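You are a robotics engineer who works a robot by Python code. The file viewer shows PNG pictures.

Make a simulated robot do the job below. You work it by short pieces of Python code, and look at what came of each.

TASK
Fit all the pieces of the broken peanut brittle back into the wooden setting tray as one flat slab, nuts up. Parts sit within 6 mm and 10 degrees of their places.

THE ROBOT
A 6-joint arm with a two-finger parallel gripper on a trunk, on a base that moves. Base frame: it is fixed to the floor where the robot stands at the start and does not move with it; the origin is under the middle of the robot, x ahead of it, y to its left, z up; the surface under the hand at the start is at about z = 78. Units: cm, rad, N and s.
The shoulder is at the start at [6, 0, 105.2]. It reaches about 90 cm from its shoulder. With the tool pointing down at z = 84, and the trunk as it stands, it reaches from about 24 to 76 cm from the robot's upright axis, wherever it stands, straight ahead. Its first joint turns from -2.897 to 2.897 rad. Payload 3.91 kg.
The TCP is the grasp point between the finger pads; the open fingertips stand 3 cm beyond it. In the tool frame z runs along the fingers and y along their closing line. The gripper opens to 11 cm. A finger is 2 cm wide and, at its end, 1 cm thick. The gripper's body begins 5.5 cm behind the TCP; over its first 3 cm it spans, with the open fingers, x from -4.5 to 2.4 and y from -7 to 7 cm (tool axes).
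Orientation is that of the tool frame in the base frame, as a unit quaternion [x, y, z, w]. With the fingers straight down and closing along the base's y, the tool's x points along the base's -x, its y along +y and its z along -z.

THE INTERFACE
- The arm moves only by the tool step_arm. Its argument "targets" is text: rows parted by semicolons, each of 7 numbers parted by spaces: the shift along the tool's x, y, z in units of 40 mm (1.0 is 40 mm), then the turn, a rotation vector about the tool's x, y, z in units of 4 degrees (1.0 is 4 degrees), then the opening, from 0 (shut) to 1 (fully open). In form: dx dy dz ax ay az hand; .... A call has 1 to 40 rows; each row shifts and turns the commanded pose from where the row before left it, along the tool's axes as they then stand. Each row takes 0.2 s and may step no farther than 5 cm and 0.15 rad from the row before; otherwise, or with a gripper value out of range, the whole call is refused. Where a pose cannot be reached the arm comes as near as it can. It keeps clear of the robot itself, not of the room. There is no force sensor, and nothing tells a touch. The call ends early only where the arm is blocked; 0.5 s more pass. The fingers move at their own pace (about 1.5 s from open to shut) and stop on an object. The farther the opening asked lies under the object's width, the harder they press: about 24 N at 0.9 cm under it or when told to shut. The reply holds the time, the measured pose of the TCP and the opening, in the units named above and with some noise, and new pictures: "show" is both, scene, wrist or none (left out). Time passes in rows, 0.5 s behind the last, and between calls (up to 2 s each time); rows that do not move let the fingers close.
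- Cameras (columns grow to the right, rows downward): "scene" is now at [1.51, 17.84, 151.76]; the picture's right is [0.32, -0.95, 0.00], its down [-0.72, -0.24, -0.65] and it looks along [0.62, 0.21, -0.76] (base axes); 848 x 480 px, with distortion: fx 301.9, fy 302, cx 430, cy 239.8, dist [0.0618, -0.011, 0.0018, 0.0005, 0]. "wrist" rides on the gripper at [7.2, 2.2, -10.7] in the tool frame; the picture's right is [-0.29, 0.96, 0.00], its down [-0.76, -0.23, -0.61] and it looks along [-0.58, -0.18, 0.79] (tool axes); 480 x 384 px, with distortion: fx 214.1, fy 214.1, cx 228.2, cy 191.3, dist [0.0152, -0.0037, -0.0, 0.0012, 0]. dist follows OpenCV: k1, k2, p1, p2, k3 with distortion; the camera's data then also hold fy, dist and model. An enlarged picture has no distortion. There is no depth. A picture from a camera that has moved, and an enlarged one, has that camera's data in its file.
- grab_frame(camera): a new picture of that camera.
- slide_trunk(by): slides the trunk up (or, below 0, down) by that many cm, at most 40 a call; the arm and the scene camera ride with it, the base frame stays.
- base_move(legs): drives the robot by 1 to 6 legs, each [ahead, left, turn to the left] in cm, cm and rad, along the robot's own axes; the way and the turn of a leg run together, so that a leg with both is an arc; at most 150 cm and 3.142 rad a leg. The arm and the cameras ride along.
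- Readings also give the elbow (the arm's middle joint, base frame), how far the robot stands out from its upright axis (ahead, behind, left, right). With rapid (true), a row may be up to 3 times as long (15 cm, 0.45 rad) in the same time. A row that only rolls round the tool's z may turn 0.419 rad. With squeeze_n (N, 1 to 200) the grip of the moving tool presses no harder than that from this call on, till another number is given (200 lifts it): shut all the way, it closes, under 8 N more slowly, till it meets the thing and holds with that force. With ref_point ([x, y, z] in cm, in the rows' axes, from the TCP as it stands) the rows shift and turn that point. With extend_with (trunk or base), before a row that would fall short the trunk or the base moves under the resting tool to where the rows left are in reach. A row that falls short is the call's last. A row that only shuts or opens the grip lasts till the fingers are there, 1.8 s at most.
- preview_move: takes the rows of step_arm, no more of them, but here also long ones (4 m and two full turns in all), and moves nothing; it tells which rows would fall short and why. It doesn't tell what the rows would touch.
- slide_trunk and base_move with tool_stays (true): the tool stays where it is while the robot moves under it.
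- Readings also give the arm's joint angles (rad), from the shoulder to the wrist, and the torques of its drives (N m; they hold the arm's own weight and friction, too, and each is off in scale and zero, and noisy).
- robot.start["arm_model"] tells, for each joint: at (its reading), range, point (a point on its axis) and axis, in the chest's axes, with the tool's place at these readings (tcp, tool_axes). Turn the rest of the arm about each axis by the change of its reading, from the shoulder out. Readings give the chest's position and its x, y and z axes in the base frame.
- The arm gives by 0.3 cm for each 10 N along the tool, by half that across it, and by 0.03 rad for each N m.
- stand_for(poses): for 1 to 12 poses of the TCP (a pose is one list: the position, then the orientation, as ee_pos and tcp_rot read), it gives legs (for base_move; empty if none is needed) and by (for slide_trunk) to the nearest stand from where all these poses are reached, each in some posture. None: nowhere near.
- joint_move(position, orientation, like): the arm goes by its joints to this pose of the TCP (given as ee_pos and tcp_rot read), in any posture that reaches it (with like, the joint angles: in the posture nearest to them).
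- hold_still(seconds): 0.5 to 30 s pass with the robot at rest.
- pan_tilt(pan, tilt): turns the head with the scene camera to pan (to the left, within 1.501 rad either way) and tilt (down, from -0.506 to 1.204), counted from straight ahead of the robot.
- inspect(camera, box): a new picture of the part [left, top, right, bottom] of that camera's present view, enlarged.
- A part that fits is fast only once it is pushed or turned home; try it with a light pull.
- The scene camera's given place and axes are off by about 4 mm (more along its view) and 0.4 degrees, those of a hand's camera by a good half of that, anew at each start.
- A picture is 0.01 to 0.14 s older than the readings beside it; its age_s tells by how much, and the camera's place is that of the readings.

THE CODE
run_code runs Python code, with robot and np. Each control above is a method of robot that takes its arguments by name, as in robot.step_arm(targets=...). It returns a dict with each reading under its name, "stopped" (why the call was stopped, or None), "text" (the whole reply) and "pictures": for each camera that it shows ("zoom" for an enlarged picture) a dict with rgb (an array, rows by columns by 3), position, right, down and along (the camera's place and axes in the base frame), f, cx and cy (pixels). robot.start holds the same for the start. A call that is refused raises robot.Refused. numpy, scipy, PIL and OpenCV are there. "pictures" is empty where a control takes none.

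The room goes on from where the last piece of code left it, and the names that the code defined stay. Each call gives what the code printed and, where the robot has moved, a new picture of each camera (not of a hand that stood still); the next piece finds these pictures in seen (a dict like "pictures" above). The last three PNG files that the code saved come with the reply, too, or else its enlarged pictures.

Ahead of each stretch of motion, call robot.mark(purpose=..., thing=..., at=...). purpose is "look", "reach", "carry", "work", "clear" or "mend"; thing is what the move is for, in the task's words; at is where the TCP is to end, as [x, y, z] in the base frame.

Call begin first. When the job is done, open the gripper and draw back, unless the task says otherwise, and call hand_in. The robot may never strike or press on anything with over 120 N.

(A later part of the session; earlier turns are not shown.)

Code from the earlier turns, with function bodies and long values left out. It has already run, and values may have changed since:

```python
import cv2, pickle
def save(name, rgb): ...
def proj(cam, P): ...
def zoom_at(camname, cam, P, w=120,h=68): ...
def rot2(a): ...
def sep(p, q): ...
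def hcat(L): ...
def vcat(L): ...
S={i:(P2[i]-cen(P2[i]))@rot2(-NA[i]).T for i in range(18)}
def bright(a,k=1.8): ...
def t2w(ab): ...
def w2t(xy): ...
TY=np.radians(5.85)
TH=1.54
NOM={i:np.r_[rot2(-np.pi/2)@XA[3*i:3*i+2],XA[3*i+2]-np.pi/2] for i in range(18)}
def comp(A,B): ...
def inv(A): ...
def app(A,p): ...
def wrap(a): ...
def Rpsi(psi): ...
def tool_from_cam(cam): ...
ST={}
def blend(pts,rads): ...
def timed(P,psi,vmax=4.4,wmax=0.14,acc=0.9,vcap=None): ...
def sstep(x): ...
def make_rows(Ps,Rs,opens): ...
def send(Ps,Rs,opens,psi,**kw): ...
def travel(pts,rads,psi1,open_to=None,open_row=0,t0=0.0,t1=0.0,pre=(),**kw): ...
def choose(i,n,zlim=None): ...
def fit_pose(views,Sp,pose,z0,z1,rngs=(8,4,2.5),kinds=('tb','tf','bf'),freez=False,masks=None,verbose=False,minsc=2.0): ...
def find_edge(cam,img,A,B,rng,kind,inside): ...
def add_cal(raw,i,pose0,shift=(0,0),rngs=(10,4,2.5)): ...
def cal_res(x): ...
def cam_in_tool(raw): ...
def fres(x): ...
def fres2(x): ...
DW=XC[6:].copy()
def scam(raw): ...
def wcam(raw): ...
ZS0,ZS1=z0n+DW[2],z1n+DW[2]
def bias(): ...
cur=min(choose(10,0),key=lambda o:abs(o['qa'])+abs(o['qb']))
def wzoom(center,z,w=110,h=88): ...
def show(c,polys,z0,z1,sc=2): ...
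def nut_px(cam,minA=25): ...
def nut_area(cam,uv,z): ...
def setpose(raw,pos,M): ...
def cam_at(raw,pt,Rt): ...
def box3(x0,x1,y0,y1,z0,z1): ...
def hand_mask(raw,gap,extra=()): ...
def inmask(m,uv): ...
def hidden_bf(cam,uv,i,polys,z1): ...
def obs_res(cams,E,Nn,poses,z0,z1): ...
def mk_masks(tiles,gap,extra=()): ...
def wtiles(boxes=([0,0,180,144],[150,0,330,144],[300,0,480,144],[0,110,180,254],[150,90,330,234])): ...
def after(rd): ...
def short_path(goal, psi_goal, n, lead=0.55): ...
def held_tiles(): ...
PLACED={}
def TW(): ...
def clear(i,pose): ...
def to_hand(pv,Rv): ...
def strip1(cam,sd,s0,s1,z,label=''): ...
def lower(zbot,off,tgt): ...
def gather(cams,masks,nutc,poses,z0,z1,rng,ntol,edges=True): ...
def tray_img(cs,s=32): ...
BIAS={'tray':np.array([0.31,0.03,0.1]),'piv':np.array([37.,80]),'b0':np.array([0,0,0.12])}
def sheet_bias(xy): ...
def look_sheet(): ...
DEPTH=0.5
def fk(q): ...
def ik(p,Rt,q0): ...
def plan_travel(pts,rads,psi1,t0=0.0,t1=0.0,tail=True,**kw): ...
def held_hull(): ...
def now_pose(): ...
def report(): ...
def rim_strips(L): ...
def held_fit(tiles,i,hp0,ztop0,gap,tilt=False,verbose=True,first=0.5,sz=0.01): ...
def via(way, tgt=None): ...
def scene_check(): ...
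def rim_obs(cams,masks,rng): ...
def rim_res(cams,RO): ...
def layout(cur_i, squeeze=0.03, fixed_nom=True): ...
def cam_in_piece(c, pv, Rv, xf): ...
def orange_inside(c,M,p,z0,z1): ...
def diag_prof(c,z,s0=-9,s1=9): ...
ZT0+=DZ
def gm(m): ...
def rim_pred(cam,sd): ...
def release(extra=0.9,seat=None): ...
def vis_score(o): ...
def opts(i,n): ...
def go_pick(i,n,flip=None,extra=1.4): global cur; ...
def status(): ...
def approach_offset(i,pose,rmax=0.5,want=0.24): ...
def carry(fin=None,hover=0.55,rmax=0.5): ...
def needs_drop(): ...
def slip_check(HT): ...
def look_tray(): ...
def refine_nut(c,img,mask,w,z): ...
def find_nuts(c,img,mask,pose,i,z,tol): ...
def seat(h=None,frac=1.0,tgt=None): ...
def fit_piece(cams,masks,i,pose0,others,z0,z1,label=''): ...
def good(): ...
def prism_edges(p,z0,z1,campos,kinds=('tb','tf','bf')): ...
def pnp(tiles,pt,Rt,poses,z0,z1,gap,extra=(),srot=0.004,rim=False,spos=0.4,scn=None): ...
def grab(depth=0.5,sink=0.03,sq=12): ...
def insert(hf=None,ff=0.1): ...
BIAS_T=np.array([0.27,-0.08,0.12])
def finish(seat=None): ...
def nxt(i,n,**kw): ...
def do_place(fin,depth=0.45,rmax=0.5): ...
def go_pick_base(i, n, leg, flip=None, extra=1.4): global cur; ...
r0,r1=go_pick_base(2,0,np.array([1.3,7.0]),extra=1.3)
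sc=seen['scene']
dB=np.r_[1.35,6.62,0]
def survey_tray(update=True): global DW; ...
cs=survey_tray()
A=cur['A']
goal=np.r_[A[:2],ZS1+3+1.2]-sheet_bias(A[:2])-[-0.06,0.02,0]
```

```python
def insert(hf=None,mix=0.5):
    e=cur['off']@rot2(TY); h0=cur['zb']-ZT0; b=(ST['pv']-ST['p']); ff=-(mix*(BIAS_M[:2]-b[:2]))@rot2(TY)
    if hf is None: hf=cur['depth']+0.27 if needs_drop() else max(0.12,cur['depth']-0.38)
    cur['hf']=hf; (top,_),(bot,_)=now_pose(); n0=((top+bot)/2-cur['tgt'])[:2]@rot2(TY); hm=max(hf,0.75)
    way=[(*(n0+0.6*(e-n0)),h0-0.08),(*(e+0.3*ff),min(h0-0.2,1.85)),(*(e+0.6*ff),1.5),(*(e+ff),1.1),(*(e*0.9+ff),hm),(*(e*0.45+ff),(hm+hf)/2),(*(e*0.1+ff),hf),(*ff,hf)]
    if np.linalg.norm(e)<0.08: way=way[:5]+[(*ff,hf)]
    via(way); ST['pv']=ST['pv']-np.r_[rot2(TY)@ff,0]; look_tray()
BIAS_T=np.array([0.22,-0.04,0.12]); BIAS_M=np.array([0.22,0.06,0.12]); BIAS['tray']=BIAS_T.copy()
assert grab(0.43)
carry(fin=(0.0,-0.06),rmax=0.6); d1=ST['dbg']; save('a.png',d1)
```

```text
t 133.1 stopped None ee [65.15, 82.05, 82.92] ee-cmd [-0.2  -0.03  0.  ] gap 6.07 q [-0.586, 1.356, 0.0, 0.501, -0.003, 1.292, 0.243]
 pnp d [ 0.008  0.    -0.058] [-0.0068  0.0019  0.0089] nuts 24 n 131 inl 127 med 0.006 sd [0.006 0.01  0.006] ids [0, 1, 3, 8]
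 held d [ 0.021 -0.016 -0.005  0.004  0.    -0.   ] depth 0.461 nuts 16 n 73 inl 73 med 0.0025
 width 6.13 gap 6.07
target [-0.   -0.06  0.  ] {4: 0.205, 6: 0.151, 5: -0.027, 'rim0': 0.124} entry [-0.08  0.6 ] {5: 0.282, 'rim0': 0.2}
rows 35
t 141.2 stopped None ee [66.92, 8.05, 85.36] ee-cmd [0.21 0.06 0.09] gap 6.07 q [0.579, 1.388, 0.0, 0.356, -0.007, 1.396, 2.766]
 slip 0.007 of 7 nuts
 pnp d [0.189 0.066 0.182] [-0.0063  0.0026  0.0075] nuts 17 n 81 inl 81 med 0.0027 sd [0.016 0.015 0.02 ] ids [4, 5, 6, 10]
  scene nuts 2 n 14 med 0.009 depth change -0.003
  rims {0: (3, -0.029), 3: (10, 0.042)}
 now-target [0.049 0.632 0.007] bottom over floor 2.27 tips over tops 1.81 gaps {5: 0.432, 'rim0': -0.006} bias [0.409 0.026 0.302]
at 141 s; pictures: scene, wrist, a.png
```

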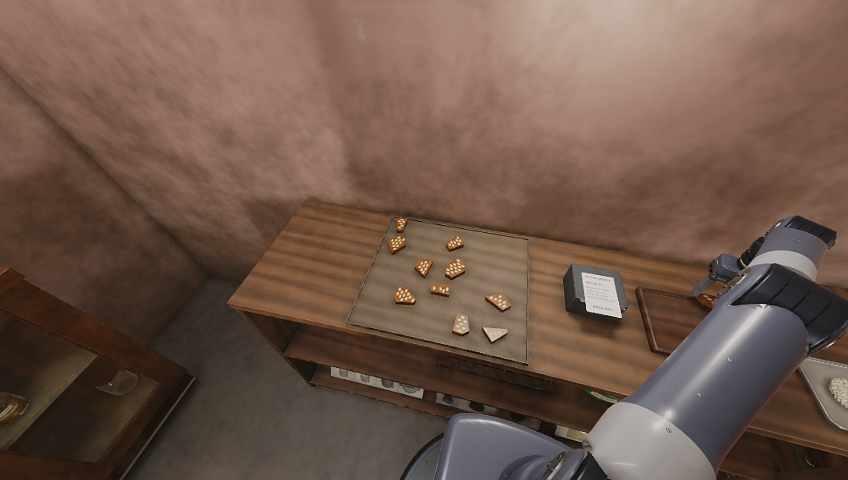

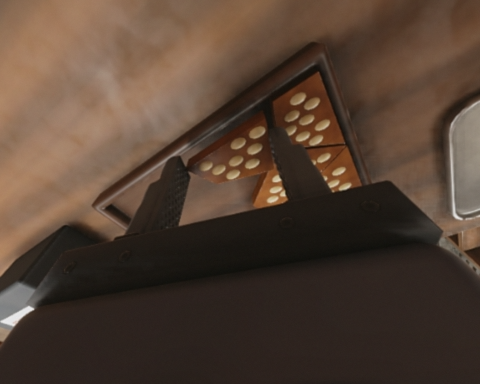

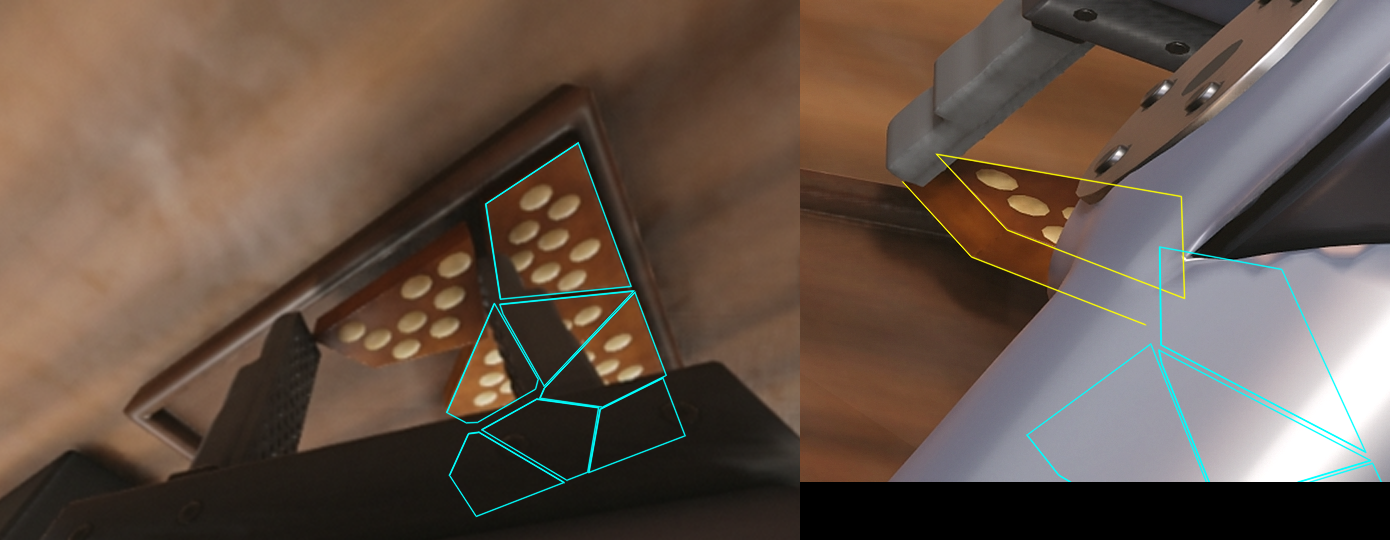

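```python
cur['off']=rot2(TY)@np.array([-0.12,0.7])
insert(hf=cur['depth']+0.27+0.06,mix=0.4); save('a.png',ST['dbg'])
```

```text
shift [ 0.033 -0.644 -1.485] -0.0075
t 143.0 stopped None ee [66.83, 7.32, 84.11] ee-cmd [ 0.09 -0.03  0.32] gap 6.07 q [0.588, 1.426, 0.0, 0.316, -0.007, 1.398, 2.765]
 slip 0.007 of 7 nuts
 pnp d [-0.044  0.067  0.12 ] [-0.0017  0.0016  0.0057] nuts 11 n 60 inl 60 med 0.0022 sd [0.014 0.014 0.023] ids [4, 5, 6, 10]
  scene nuts 0 n 9 med 0.015 depth change -0.0
  rims {0: (3, -0.03), 3: (9, 0.04)}
 now-target [-0.041  0.084 -0.002] bottom over floor 0.91 tips over tops 0.45 gaps {4: 0.272, 6: 0.225, 5: -0.024, 'rim0': 0.157} bias [0.289 0.107 0.422]
at 143 s; pictures: scene, wrist, a.png
```

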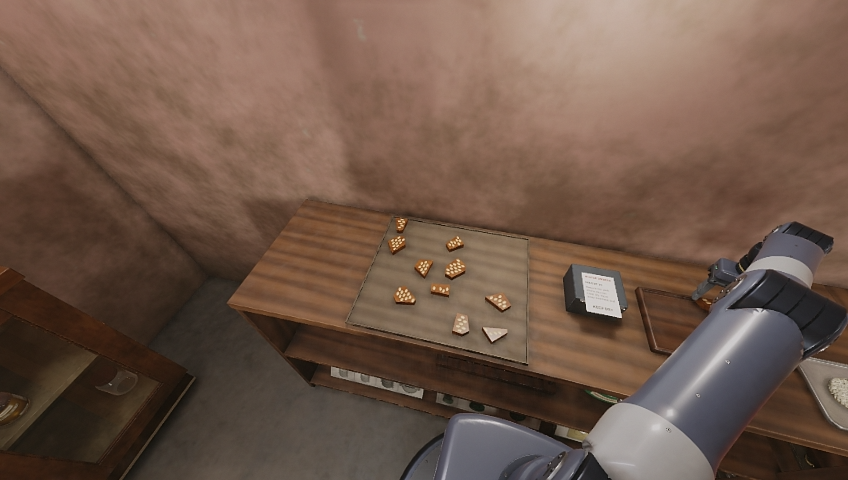

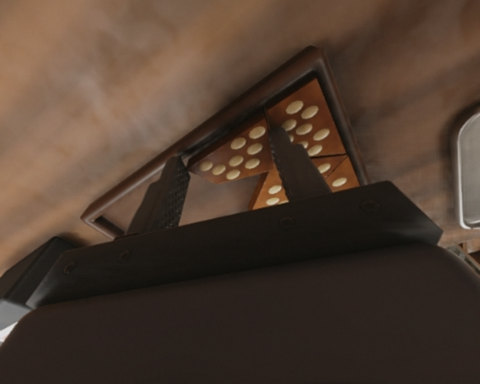

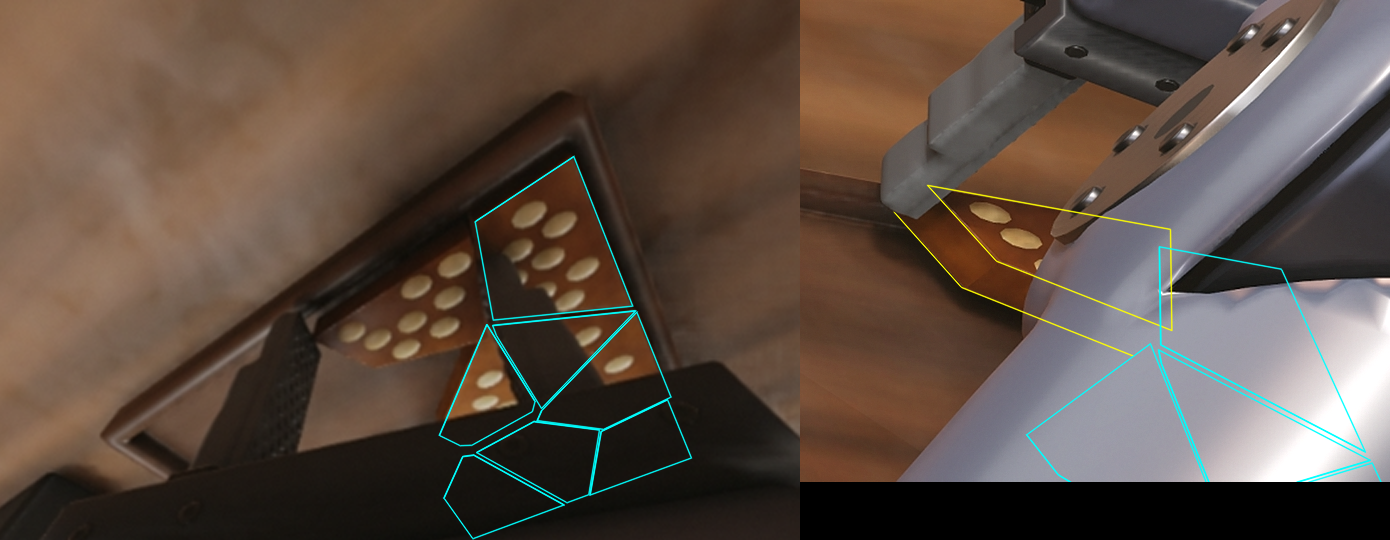

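```python
print(ST['rd']['joint torques'],r1['joint torques'])
w2=robot.inspect(camera='wrist',box=[175,90,295,186])['pictures']['zoom']; c=cam_at(w2,ST['pv'],ST['Rv'])
(top,zt_),(bot,zb_)=now_pose()
o,c2=show(c,[app(top,S[2])],zb_,zt_,sc=2)
def line3(o,c,A,B,col):
    a,b=proj(c,A),proj(c,B); cv2.line(o,tuple(np.round(a*16).astype(int).tolist()),tuple(np.round(b*16).astype(int).tolist()),col,1,cv2.LINE_AA,4)
o=bright(o,2.2); d,m=rim_pred(c,0); print(d,m)
line3(o,c2,np.r_[t2w([d,-9]),ZT0],np.r_[t2w([d,-5]),ZT0],(255,0,255))
save('a.png',vcat([rim_strips([(0,-10.5,-5),(0,-5,0),(0,0,4)]),o]))
```

```text
[-0.56, -25.25, 0.36, -6.25, -0.05, 0.0, -0.19] [-1.41, -23.46, 0.58, -6.61, -0.13, 0.16, -0.19]
7.641905510188942 0.3092121373341602
at 143 s; pictures: a.png
```

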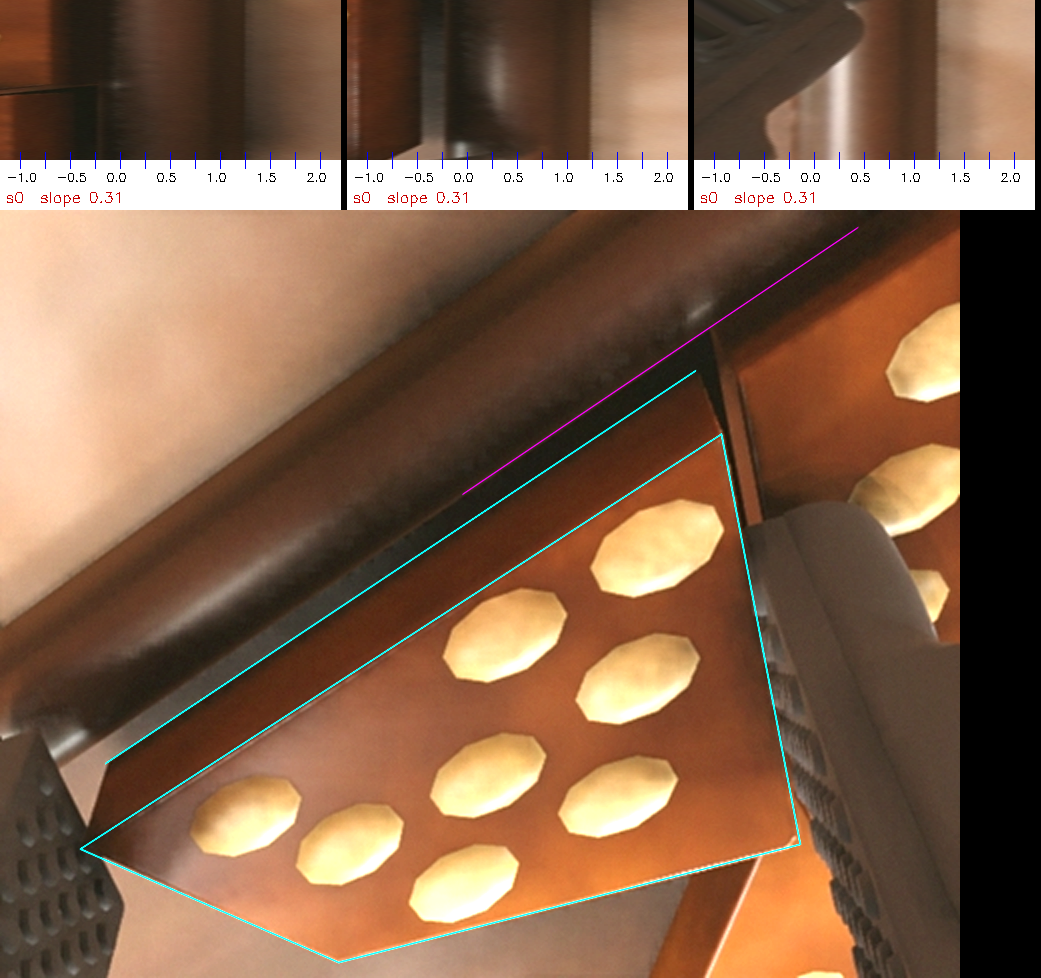

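```python
seat(h=cur['depth']+0.27,frac=0.8); save('a.png',ST['dbg'])
```

```text
shift [ 0.033 -0.066 -0.177] 0.0018
t 143.6 stopped None ee [66.93, 7.22, 83.76] ee-cmd [ 0.15 -0.06  0.15] gap 6.07 q [0.588, 1.436, 0.0, 0.302, -0.007, 1.401, 2.765]
 slip 0.006 of 7 nuts
 pnp d [-0.037 -0.079  0.018] [-0.0064  0.0005  0.0035] nuts 10 n 55 inl 54 med 0.0036 sd [0.014 0.015 0.02 ] ids [4, 5, 6, 10]
  scene nuts 2 n 15 med 0.013 depth change -0.004
  rims {0: (2, -0.003), 3: (9, 0.04)}
 now-target [-0.045 -0.071 -0.002] bottom over floor 0.75 tips over tops 0.29 gaps {4: 0.112, 6: 0.066, 5: -0.061, 'rim0': 0.174} bias [0.252 0.028 0.44 ]
at 144 s; pictures: scene, wrist, a.png
```

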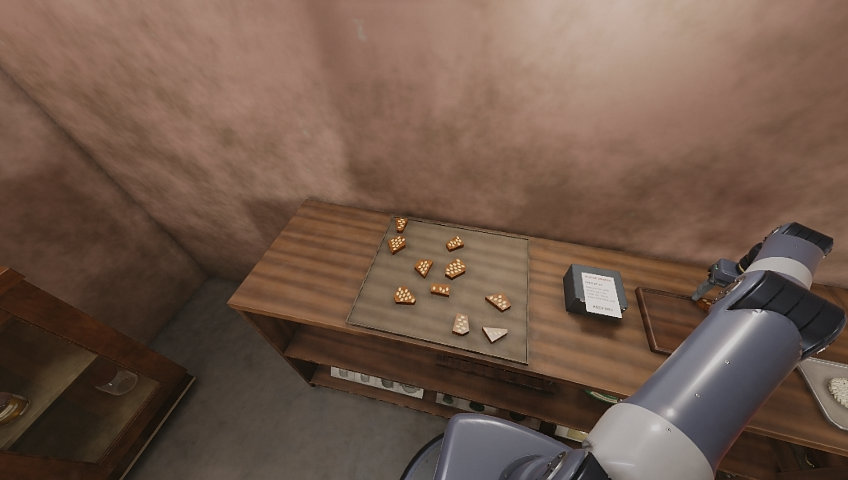

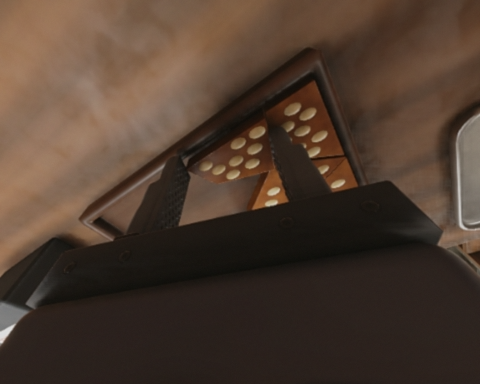

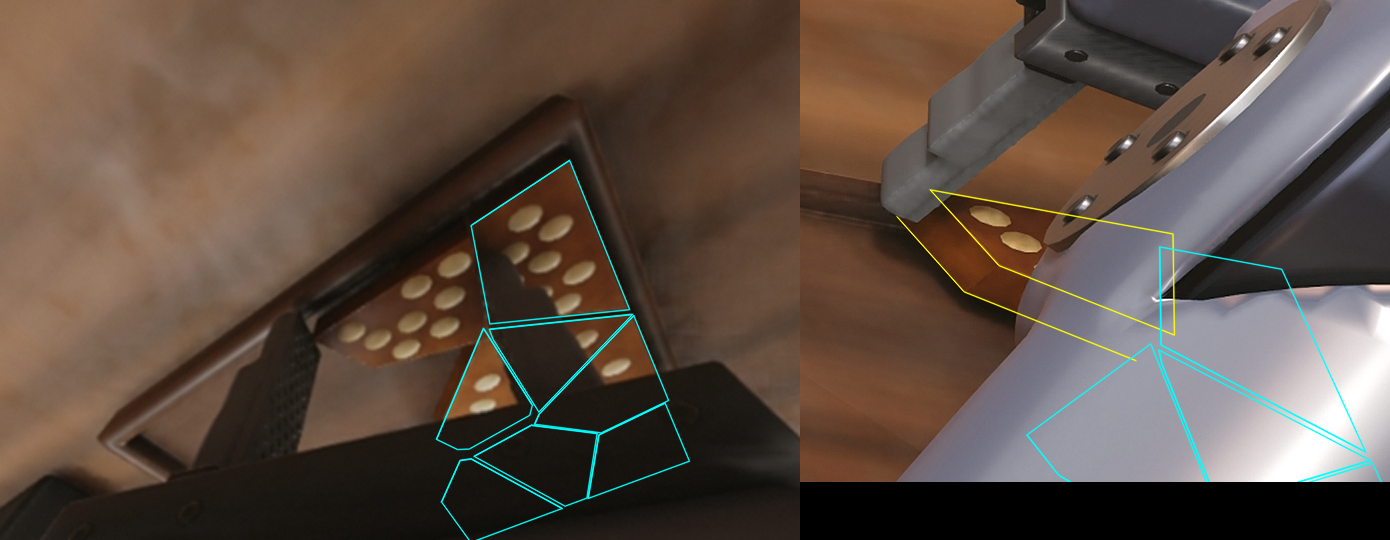

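```python
BIAS_T=np.array([0.25,-0.02,0.17])
finish(); nxt(17,0)
```

```text
t 144.2 stopped None ee [66.75, 7.33, 83.86] ee-cmd [-0.03  0.05  0.25] gap 6.99 q [0.588, 1.435, 0.0, 0.305, -0.007, 1.401, 2.765]
 after release [-0.145  0.008  0.061] 15 81 81 True
 option [40.98 56.56 -2.34] [62.58  8.62  1.37] q7 2.7 -1.98 vis 44 camwall -6.8
 option [40.98 56.56  0.8 ] [62.58  8.62 -1.77] q7 -0.44 1.17 vis 6 camwall -21.4
rows 22
t 149.5 stopped None ee [40.73, 56.38, 84.5] ee-cmd [-0.15 -0.17 -0.04] gap 6.72 q [-0.344, 0.646, 0.0, 1.998, 0.0, 0.503, 2.686]
 pnp d [ 0.025 -0.012  0.081] [-0.0023  0.0036  0.0034] nuts 14 n 110 inl 110 med 0.0045 sd [0.014 0.011 0.017] ids [14, 16, 17]
 piece 17 [ 0.001 -0.002 -0.001] 5 52 52 True
 finger room (np.float64(2.8), 16)
 scene shift [-0.013 -0.027]
 tray 5 moved [-0.039 -0.001 -0.011] 8 62 60 True
 tray 2 moved [0.05  0.042 0.001] 14 66 66 True
 gaps 2 {4: 0.078, 6: 0.085, 5: 0.023, 'rim0': 0.089}
{10: [-0.11, -0.15, -0.0], 13: [-0.03, -0.0, -0.0], 4: [-0.03, -0.11, -0.0], 6: [-0.16, -0.22, -0.0], 9: [0.04, -0.11, 0.0], 5: [0.42, -0.29, -0.01], 15: [-0.05, -0.08, 0.0], 2: [-0.14, -0.07, 6.34]}
at 150 s; pictures: scene, wrist, a.png
```

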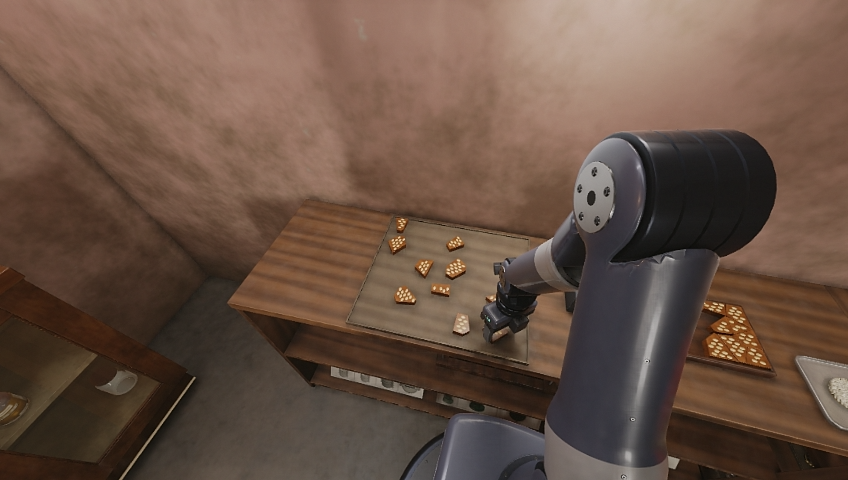

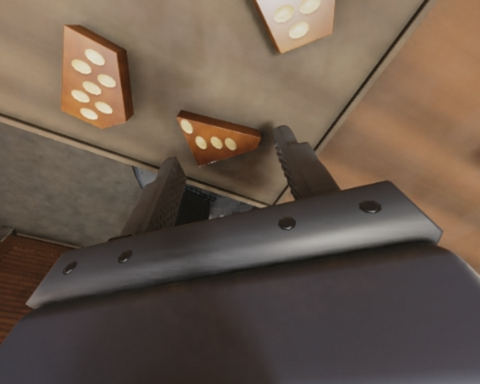

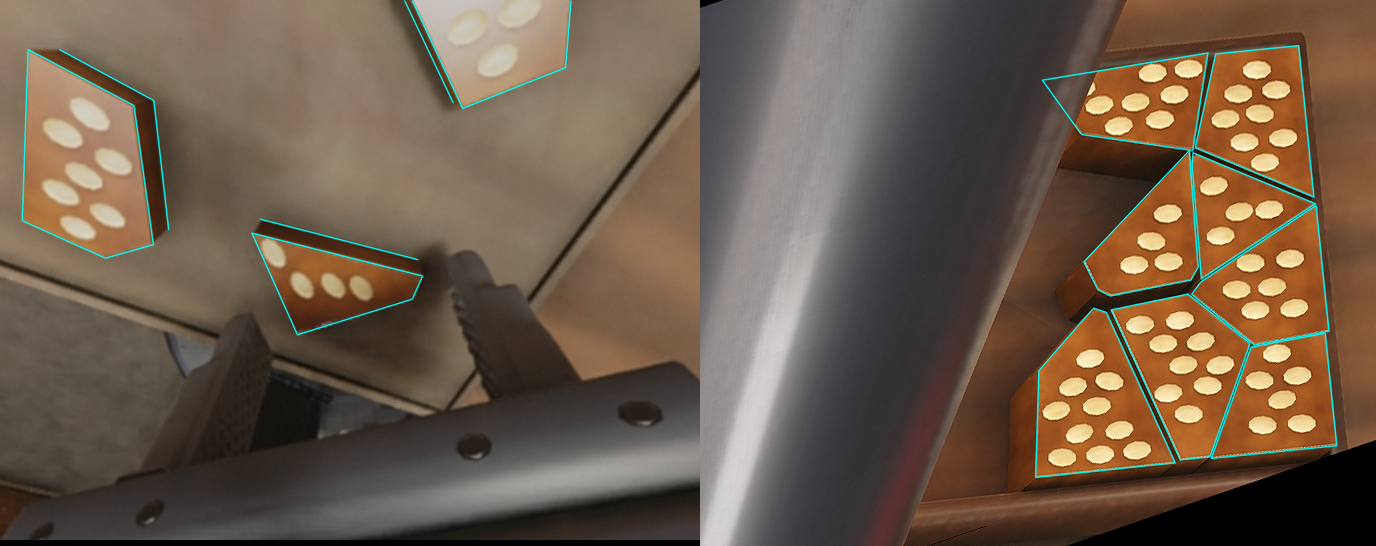

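```python
def travel(pts,rads,psi1,open_to=None,open_row=0,t0=0.0,t1=0.0,pre=(),**kw):
    Ps,ps=plan_travel(pts,rads,psi1,t0,t1,**kw)
    if len(Ps)>40: Ps,ps=plan_travel(pts,rads,psi1,min(t0,2),min(t1,2),wmax=0.147,acc=1.25)
    op=[ST['open'] if (open_to is None or k<open_row) else open_to/11 for k in range(len(Ps))]
    print('rows',len(Ps))
    return send(Ps,[Rpsi(a) for a in ps],op,psi1)
def status(): 
    out={}
    for j in PLACED:
        d=comp(inv(TW()),PLACED[j])-NOM[j]; out[j]=[round(float(v),2) for v in (d[0],d[1],wrap(d[2]))]
    print(out)
assert grab(0.42)
carry(fin=(0.0,-0.1),rmax=0.8); d1=ST['dbg']; save('a.png',d1)
```

```text
t 151.4 stopped None ee [40.68, 56.4, 82.97] ee-cmd [-0.17 -0.16  0.1 ] gap 5.24 q [-0.346, 0.691, 0.0, 2.002, -0.003, 0.449, 2.695]
 pnp d [-0.066 -0.036  0.026] [0.0025 0.0014 0.0037] nuts 11 n 63 inl 63 med 0.0048 sd [0.012 0.013 0.025] ids [14, 16]
 held d [-0.055 -0.031 -0.    -0.083  0.     0.   ] depth 0.282 nuts 8 n 60 inl 59 med 0.0026
 width 5.27 gap 5.24
Traceback (most recent call last):
  File "code73", line 13, in <module>
    assert grab(0.42)
           ~~~~^^^^^^
AssertionError
at 151 s; pictures: scene, wrist, 584_zoom.png, 585_zoom.png, 586_zoom.png
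```

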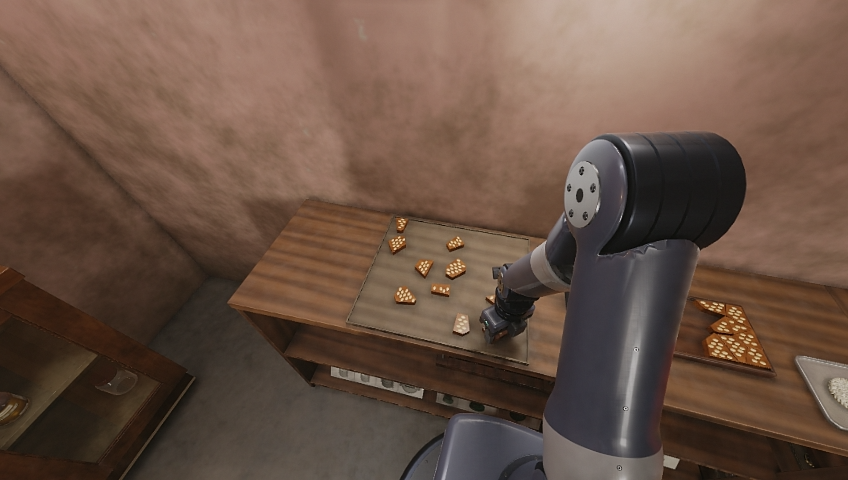

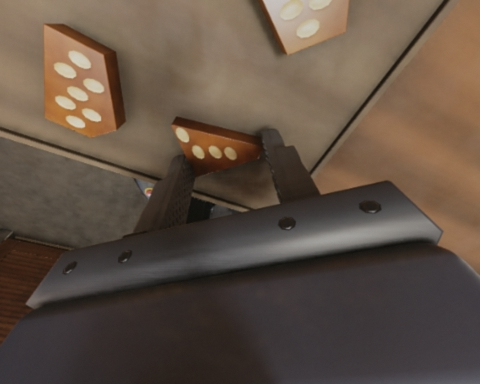

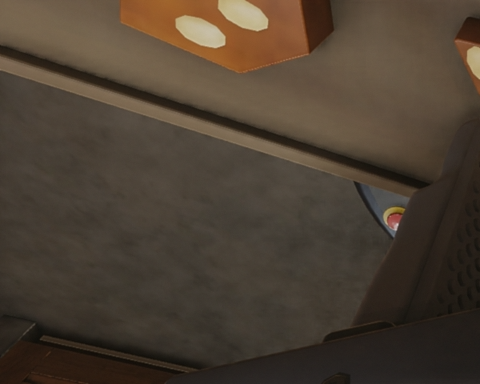

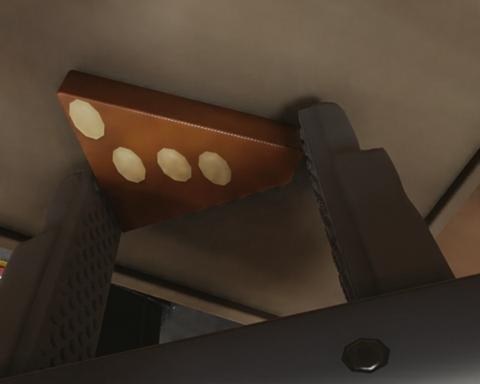

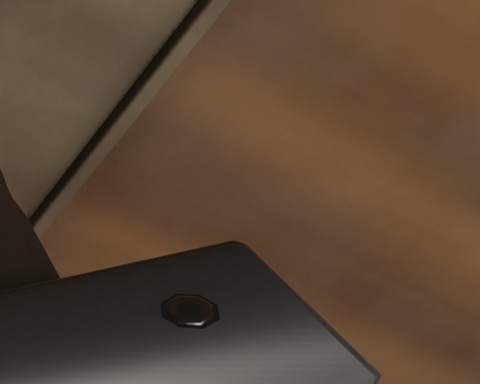

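```python
xf=held_fit(cur['HT0'],17,cur['hp'],-3+0.35,5.24,sz=0.005); cur['hp'],cur['depth'],cur['xf'],cur['sdepth']=xf[:3],xf[3]+3,xf,0.04
carry(fin=(0.0,-0.1),rmax=0.8); d1=ST['dbg']; save('a.png',d1)
```

```text
held d [-0.025  0.017 -0.001 -0.001  0.     0.   ] depth 0.349 nuts 4 n 30 inl 30 med 0.0075
target [-0.  -0.1  0. ] {4: 0.32, 6: 0.23, 5: -0.065, 2: -0.111} entry [-0.26  0.76] {5: 0.241, 2: 0.362}
rows 35
t 159.5 stopped None ee [62.21, 9.39, 85.58] ee-cmd [0.21 0.04 0.24] gap 5.23 q [0.604, 1.204, 0.0, 0.731, -0.007, 1.203, -1.97]
 slip 0.009 of 4 nuts
 pnp d [0.167 0.002 0.234] [-0.0069  0.0014  0.0016] nuts 56 n 245 inl 243 med 0.0058 sd [0.008 0.011 0.009] ids [2, 4, 5, 6, 9, 10, 15]
  scene nuts 2 n 18 med 0.012 depth change -0.027
  rims {0: (6, 0.0), 2: (11, 0.01), 3: (3, 0.04)}
 now-target [-0.161  0.724  0.002] bottom over floor 2.3 tips over tops 1.97 gaps {5: 0.343, 2: 0.194} bias [ 0.417 -0.018  0.404]
at 160 s; pictures: scene, wrist, a.png
```

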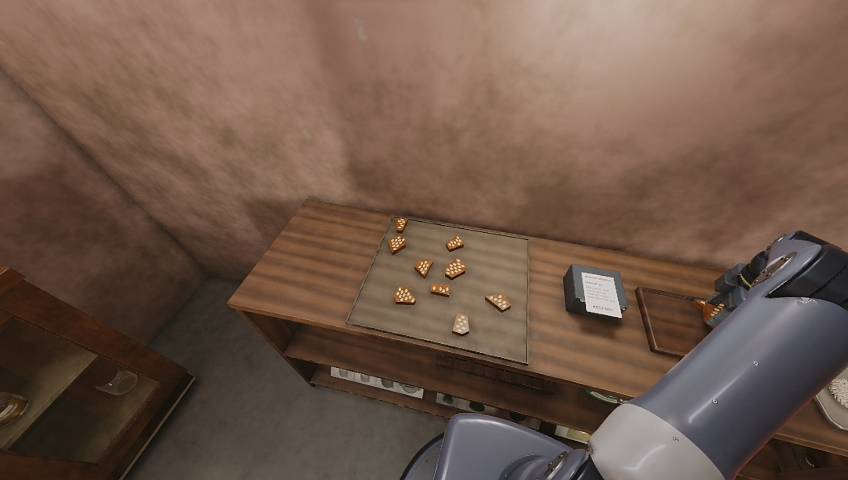

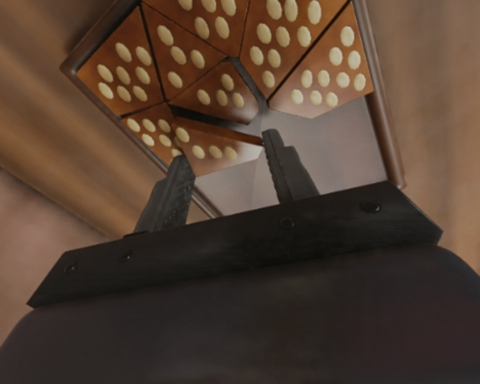

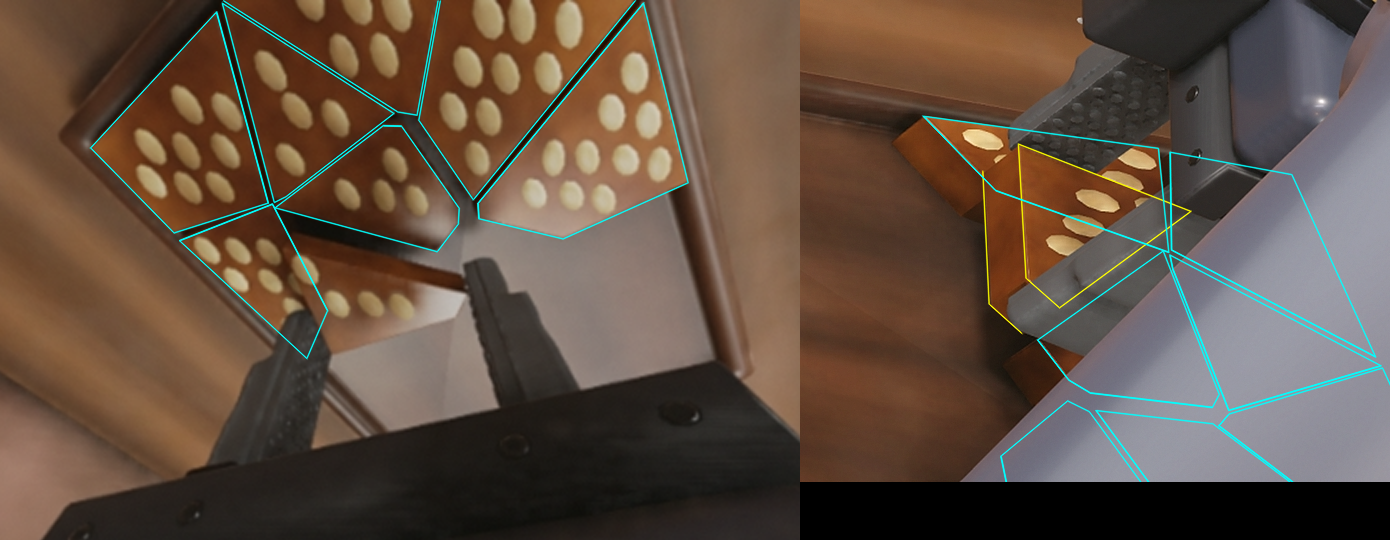

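```python
BIAS_T=np.array([0.32,0.0,0.3]); BIAS_M=np.array([0.32,0.06,0.3])
cur['hf']=hf=cur['depth']+0.33
via([(-0.2,0.76,2.2),(-0.22,0.8,1.85),(-0.22,0.8,1.45),(-0.22,0.8,1.0),(-0.22,0.7,0.75),(-0.22,0.45,hf),(-0.23,0.2,hf),(-0.26,0.04,hf),(-0.27,0.0,hf)])
def refit_near(update=True):
    gap=ST['rd']['finger_gap']; TL=ST['TL']; cams=[cam_at(t,ST['pv'],ST['Rv']) for t in TL]; masks=mk_masks(TL,gap,[held_hull()] if ST['open']==0 else [])
    p=app(cur['tgt'],S[cur['i']]); out={}
    for j in list(PLACED):
        if j!=cur['i'] and sep(p,app(PLACED[j],S[j]))<0.7:
            o=fit_piece(cams,masks,j,PLACED[j],PLACED,ZT0,ZT0+TH); d=o['pose']-PLACED[j]; print('  near',j,np.round(d,3),o['nuts'],o['n'],o['inl'],o['ok'])
            if update and o['ok'] and o['nuts']>=2 and (abs(d[:2]).max()>0.03 or abs(d[2])>0.01): PLACED[j]=o['pose']
look_tray(); refit_near(); status(); save('a.png',ST['dbg'])
```

```text
shift [-0.106 -0.745 -1.649] -0.0016
t 161.4 stopped None ee [62.1, 8.61, 83.73] ee-cmd [0.2  0.   0.04] gap 5.23 q [0.614, 1.243, 0.0, 0.714, -0.007, 1.182, -1.983]
 slip 0.009 of 4 nuts
 pnp d [-0.024  0.19  -0.104] [-0.0077  0.0014  0.0035] nuts 54 n 245 inl 239 med 0.0057 sd [0.006 0.007 0.008] ids [2, 4, 5, 6, 9, 10, 15]
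  scene nuts 2 n 19 med 0.016 depth change -0.005
  rims {0: (6, -0.0), 2: (11, -0.06), 3: (3, 0.041)}
 now-target [-0.288  0.169  0.002] bottom over floor 0.54 tips over tops 0.22 gaps {6: 0.368, 5: -0.153, 2: 0.208} bias [0.393 0.173 0.3  ]
  near 4 [0.002 0.002 0.002] 8 44 44 True
  near 6 [-0.021 -0.006  0.009] 6 40 40 True
  near 5 [-0.161 -0.071  0.02 ] 6 26 25 True
  near 2 [-0.004  0.     0.003] 7 34 34 True
{10: [-0.11, -0.15, -0.0], 13: [-0.03, -0.0, -0.0], 4: [-0.03, -0.11, -0.0], 6: [-0.16, -0.22, -0.0], 9: [0.04, -0.11, 0.0], 5: [0.26, -0.35, 0.01], 15: [-0.05, -0.08, 0.0], 2: [-0.14, -0.07, 0.06]}
at 161 s; pictures: scene, wrist, a.png
```

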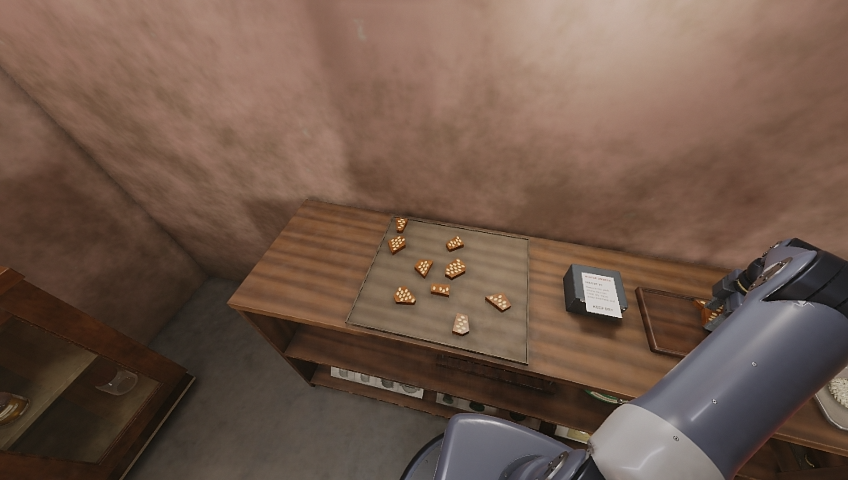

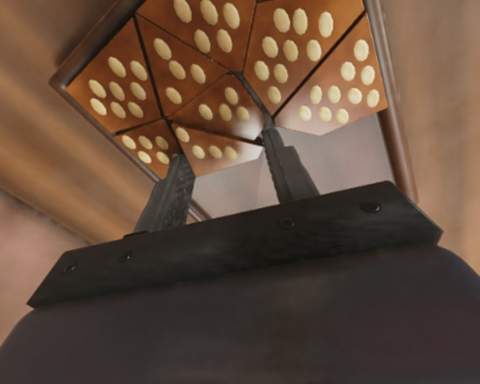

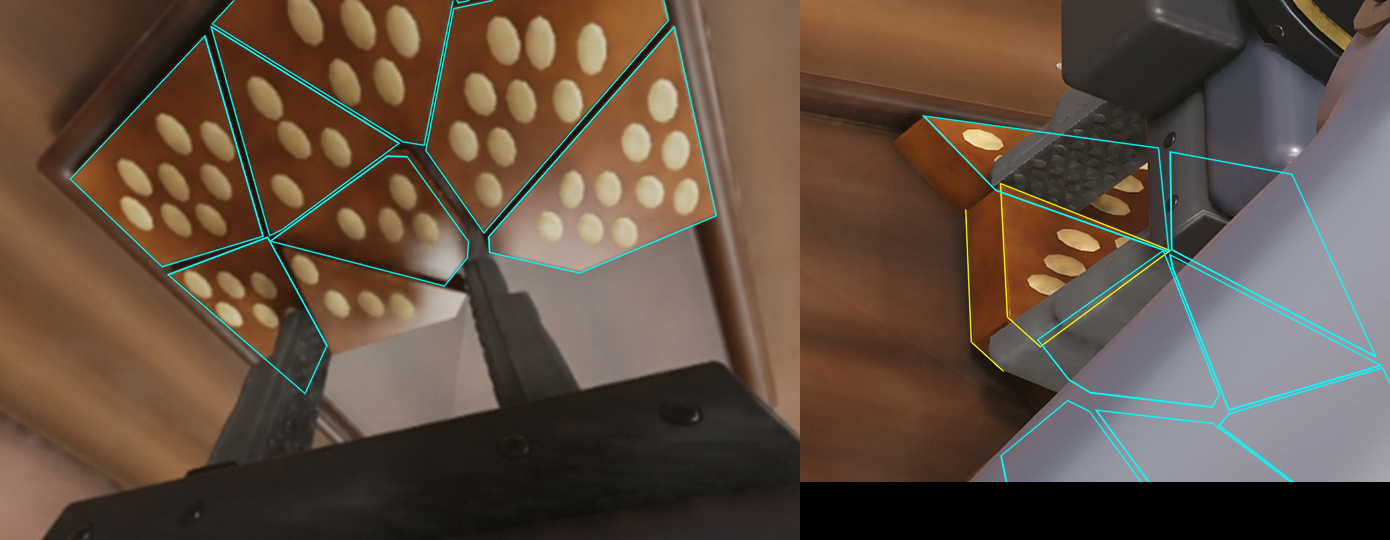

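```python
robot.mark(purpose='work',thing='peanut brittle piece',at=[float(v) for v in ST['p']+[0.35,-0.2,0]])
hf=cur['hf']=0.6
via([(-0.38,0.14,hf),(-0.45,0.1,hf),(-0.45,0.1,hf),(-0.25,0.05,hf),(0.0,0.0,hf),(0.1,-0.02,hf)])
look_tray(); refit_near(); status(); save('a.png',ST['dbg'])
```

```text
shift [ 0.393 -0.172  0.056] -0.0019
t 162.9 stopped None ee [62.47, 8.45, 83.95] ee-cmd [0.18 0.02 0.21] gap 5.23 q [0.613, 1.255, 0.0, 0.682, -0.007, 1.203, -1.979]
 slip 0.008 of 4 nuts
 pnp d [-0.039 -0.121 -0.007] [-0.0042  0.0073  0.0062] nuts 53 n 240 inl 225 med 0.0086 sd [0.007 0.009 0.011] ids [2, 4, 5, 6, 9, 10, 15]
  scene nuts 2 n 19 med 0.018 depth change 0.005
  rims {0: (6, -0.014), 2: (10, -0.016), 3: (3, 0.02)}
 now-target [ 0.048 -0.116  0.003] bottom over floor 0.59 tips over tops 0.27 gaps {4: 0.233, 6: 0.115, 5: 0.025, 2: -0.166} bias [0.353 0.051 0.293]
  near 4 [0.005 0.004 0.002] 8 48 48 True
  near 6 [-0.005 -0.008  0.01 ] 6 36 36 True
  near 5 [-0.328 -0.033  0.004] 7 25 23 True
  near 2 [ 0.092 -0.022 -0.023] 5 23 23 True
{10: [-0.11, -0.15, -0.0], 13: [-0.03, -0.0, -0.0], 4: [-0.03, -0.11, -0.0], 6: [-0.17, -0.23, 0.01], 9: [0.04, -0.11, 0.0], 5: [-0.07, -0.34, 0.02], 15: [-0.05, -0.08, 0.0], 2: [-0.05, -0.1, 0.04]}
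at 163 s; pictures: scene, wrist, a.png
```

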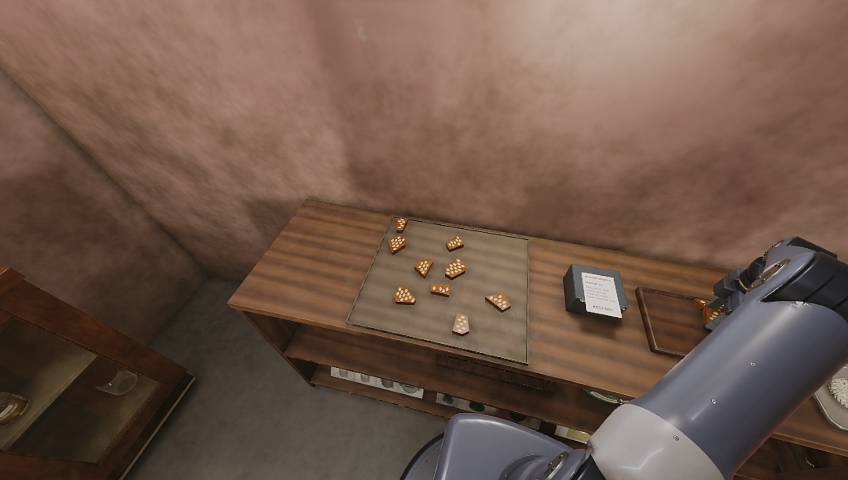

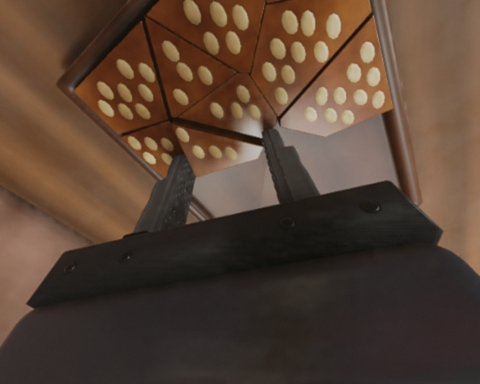

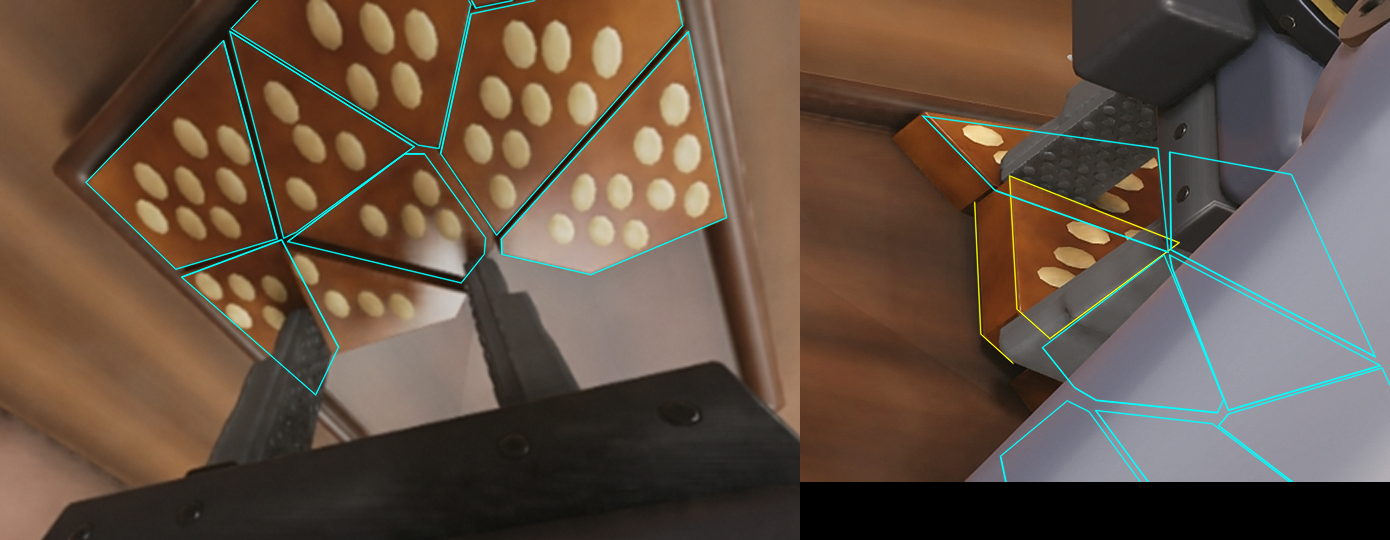

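```python
finish(); nxt(8,0)
```

```text
t 163.5 stopped None ee [62.32, 8.48, 83.95] ee-cmd [0.03 0.05 0.21] gap 6.2 q [0.613, 1.253, 0.0, 0.684, -0.007, 1.204, -1.979]
 after release [-0.184 -0.146  0.054] 9 53 49 True
 option [56.48 72.26  0.98] [64.45 11.35 -1.79] q7 -0.45 1.23 vis 4 camwall -3.2
 option [56.48 72.26 -2.16] [64.45 11.35  1.35] q7 2.69 -1.91 vis 31 camwall 9.0
rows 34
t 171.2 stopped None ee [56.29, 72.08, 84.48] ee-cmd [-0.16 -0.14 -0.06] gap 8.0 q [-0.524, 0.981, 0.0, 1.244, 0.0, 0.92, 2.684]
 pnp d [-0.108  0.059  0.01 ] [-0.0006  0.0037  0.0046] nuts 37 n 187 inl 187 med 0.0047 sd [0.006 0.009 0.01 ] ids [3, 7, 8, 11, 12]
 piece 8 [ 0.001  0.002 -0.001] 17 76 76 True
 finger room (np.float64(1.78), 12)
 scene shift [-0.024 -0.013]
 tray 10 moved [-0.037  0.005  0.006] 11 54 54 True
 tray 13 moved [-0.032 -0.01   0.001] 8 42 42 True
 tray 9 moved [-0.03  -0.007  0.001] 18 75 62 True
 tray 5 moved [ 0.001  0.024 -0.008] 8 50 50 True
 tray 2 moved [ 0.073 -0.006 -0.011] 15 71 71 True
 tray 17 moved [ 0.07   0.085 -0.002] 6 62 62 True
 gaps 17 {4: 0.212, 6: 0.157, 5: 0.018, 2: 0.117}
{10: [-0.15, -0.15, 0.01], 13: [-0.06, -0.01, 0.0], 4: [-0.01, -0.11, -0.0], 6: [-0.17, -0.22, 0.0], 9: [0.01, -0.12, 0.0], 5: [-0.07, -0.32, 0.01], 15: [-0.04, -0.08, 0.0], 2: [0.02, -0.11, 0.03], 17: [-0.08, -0.27, 0.05]}
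at 171 s; pictures: scene, wrist, a.png
```

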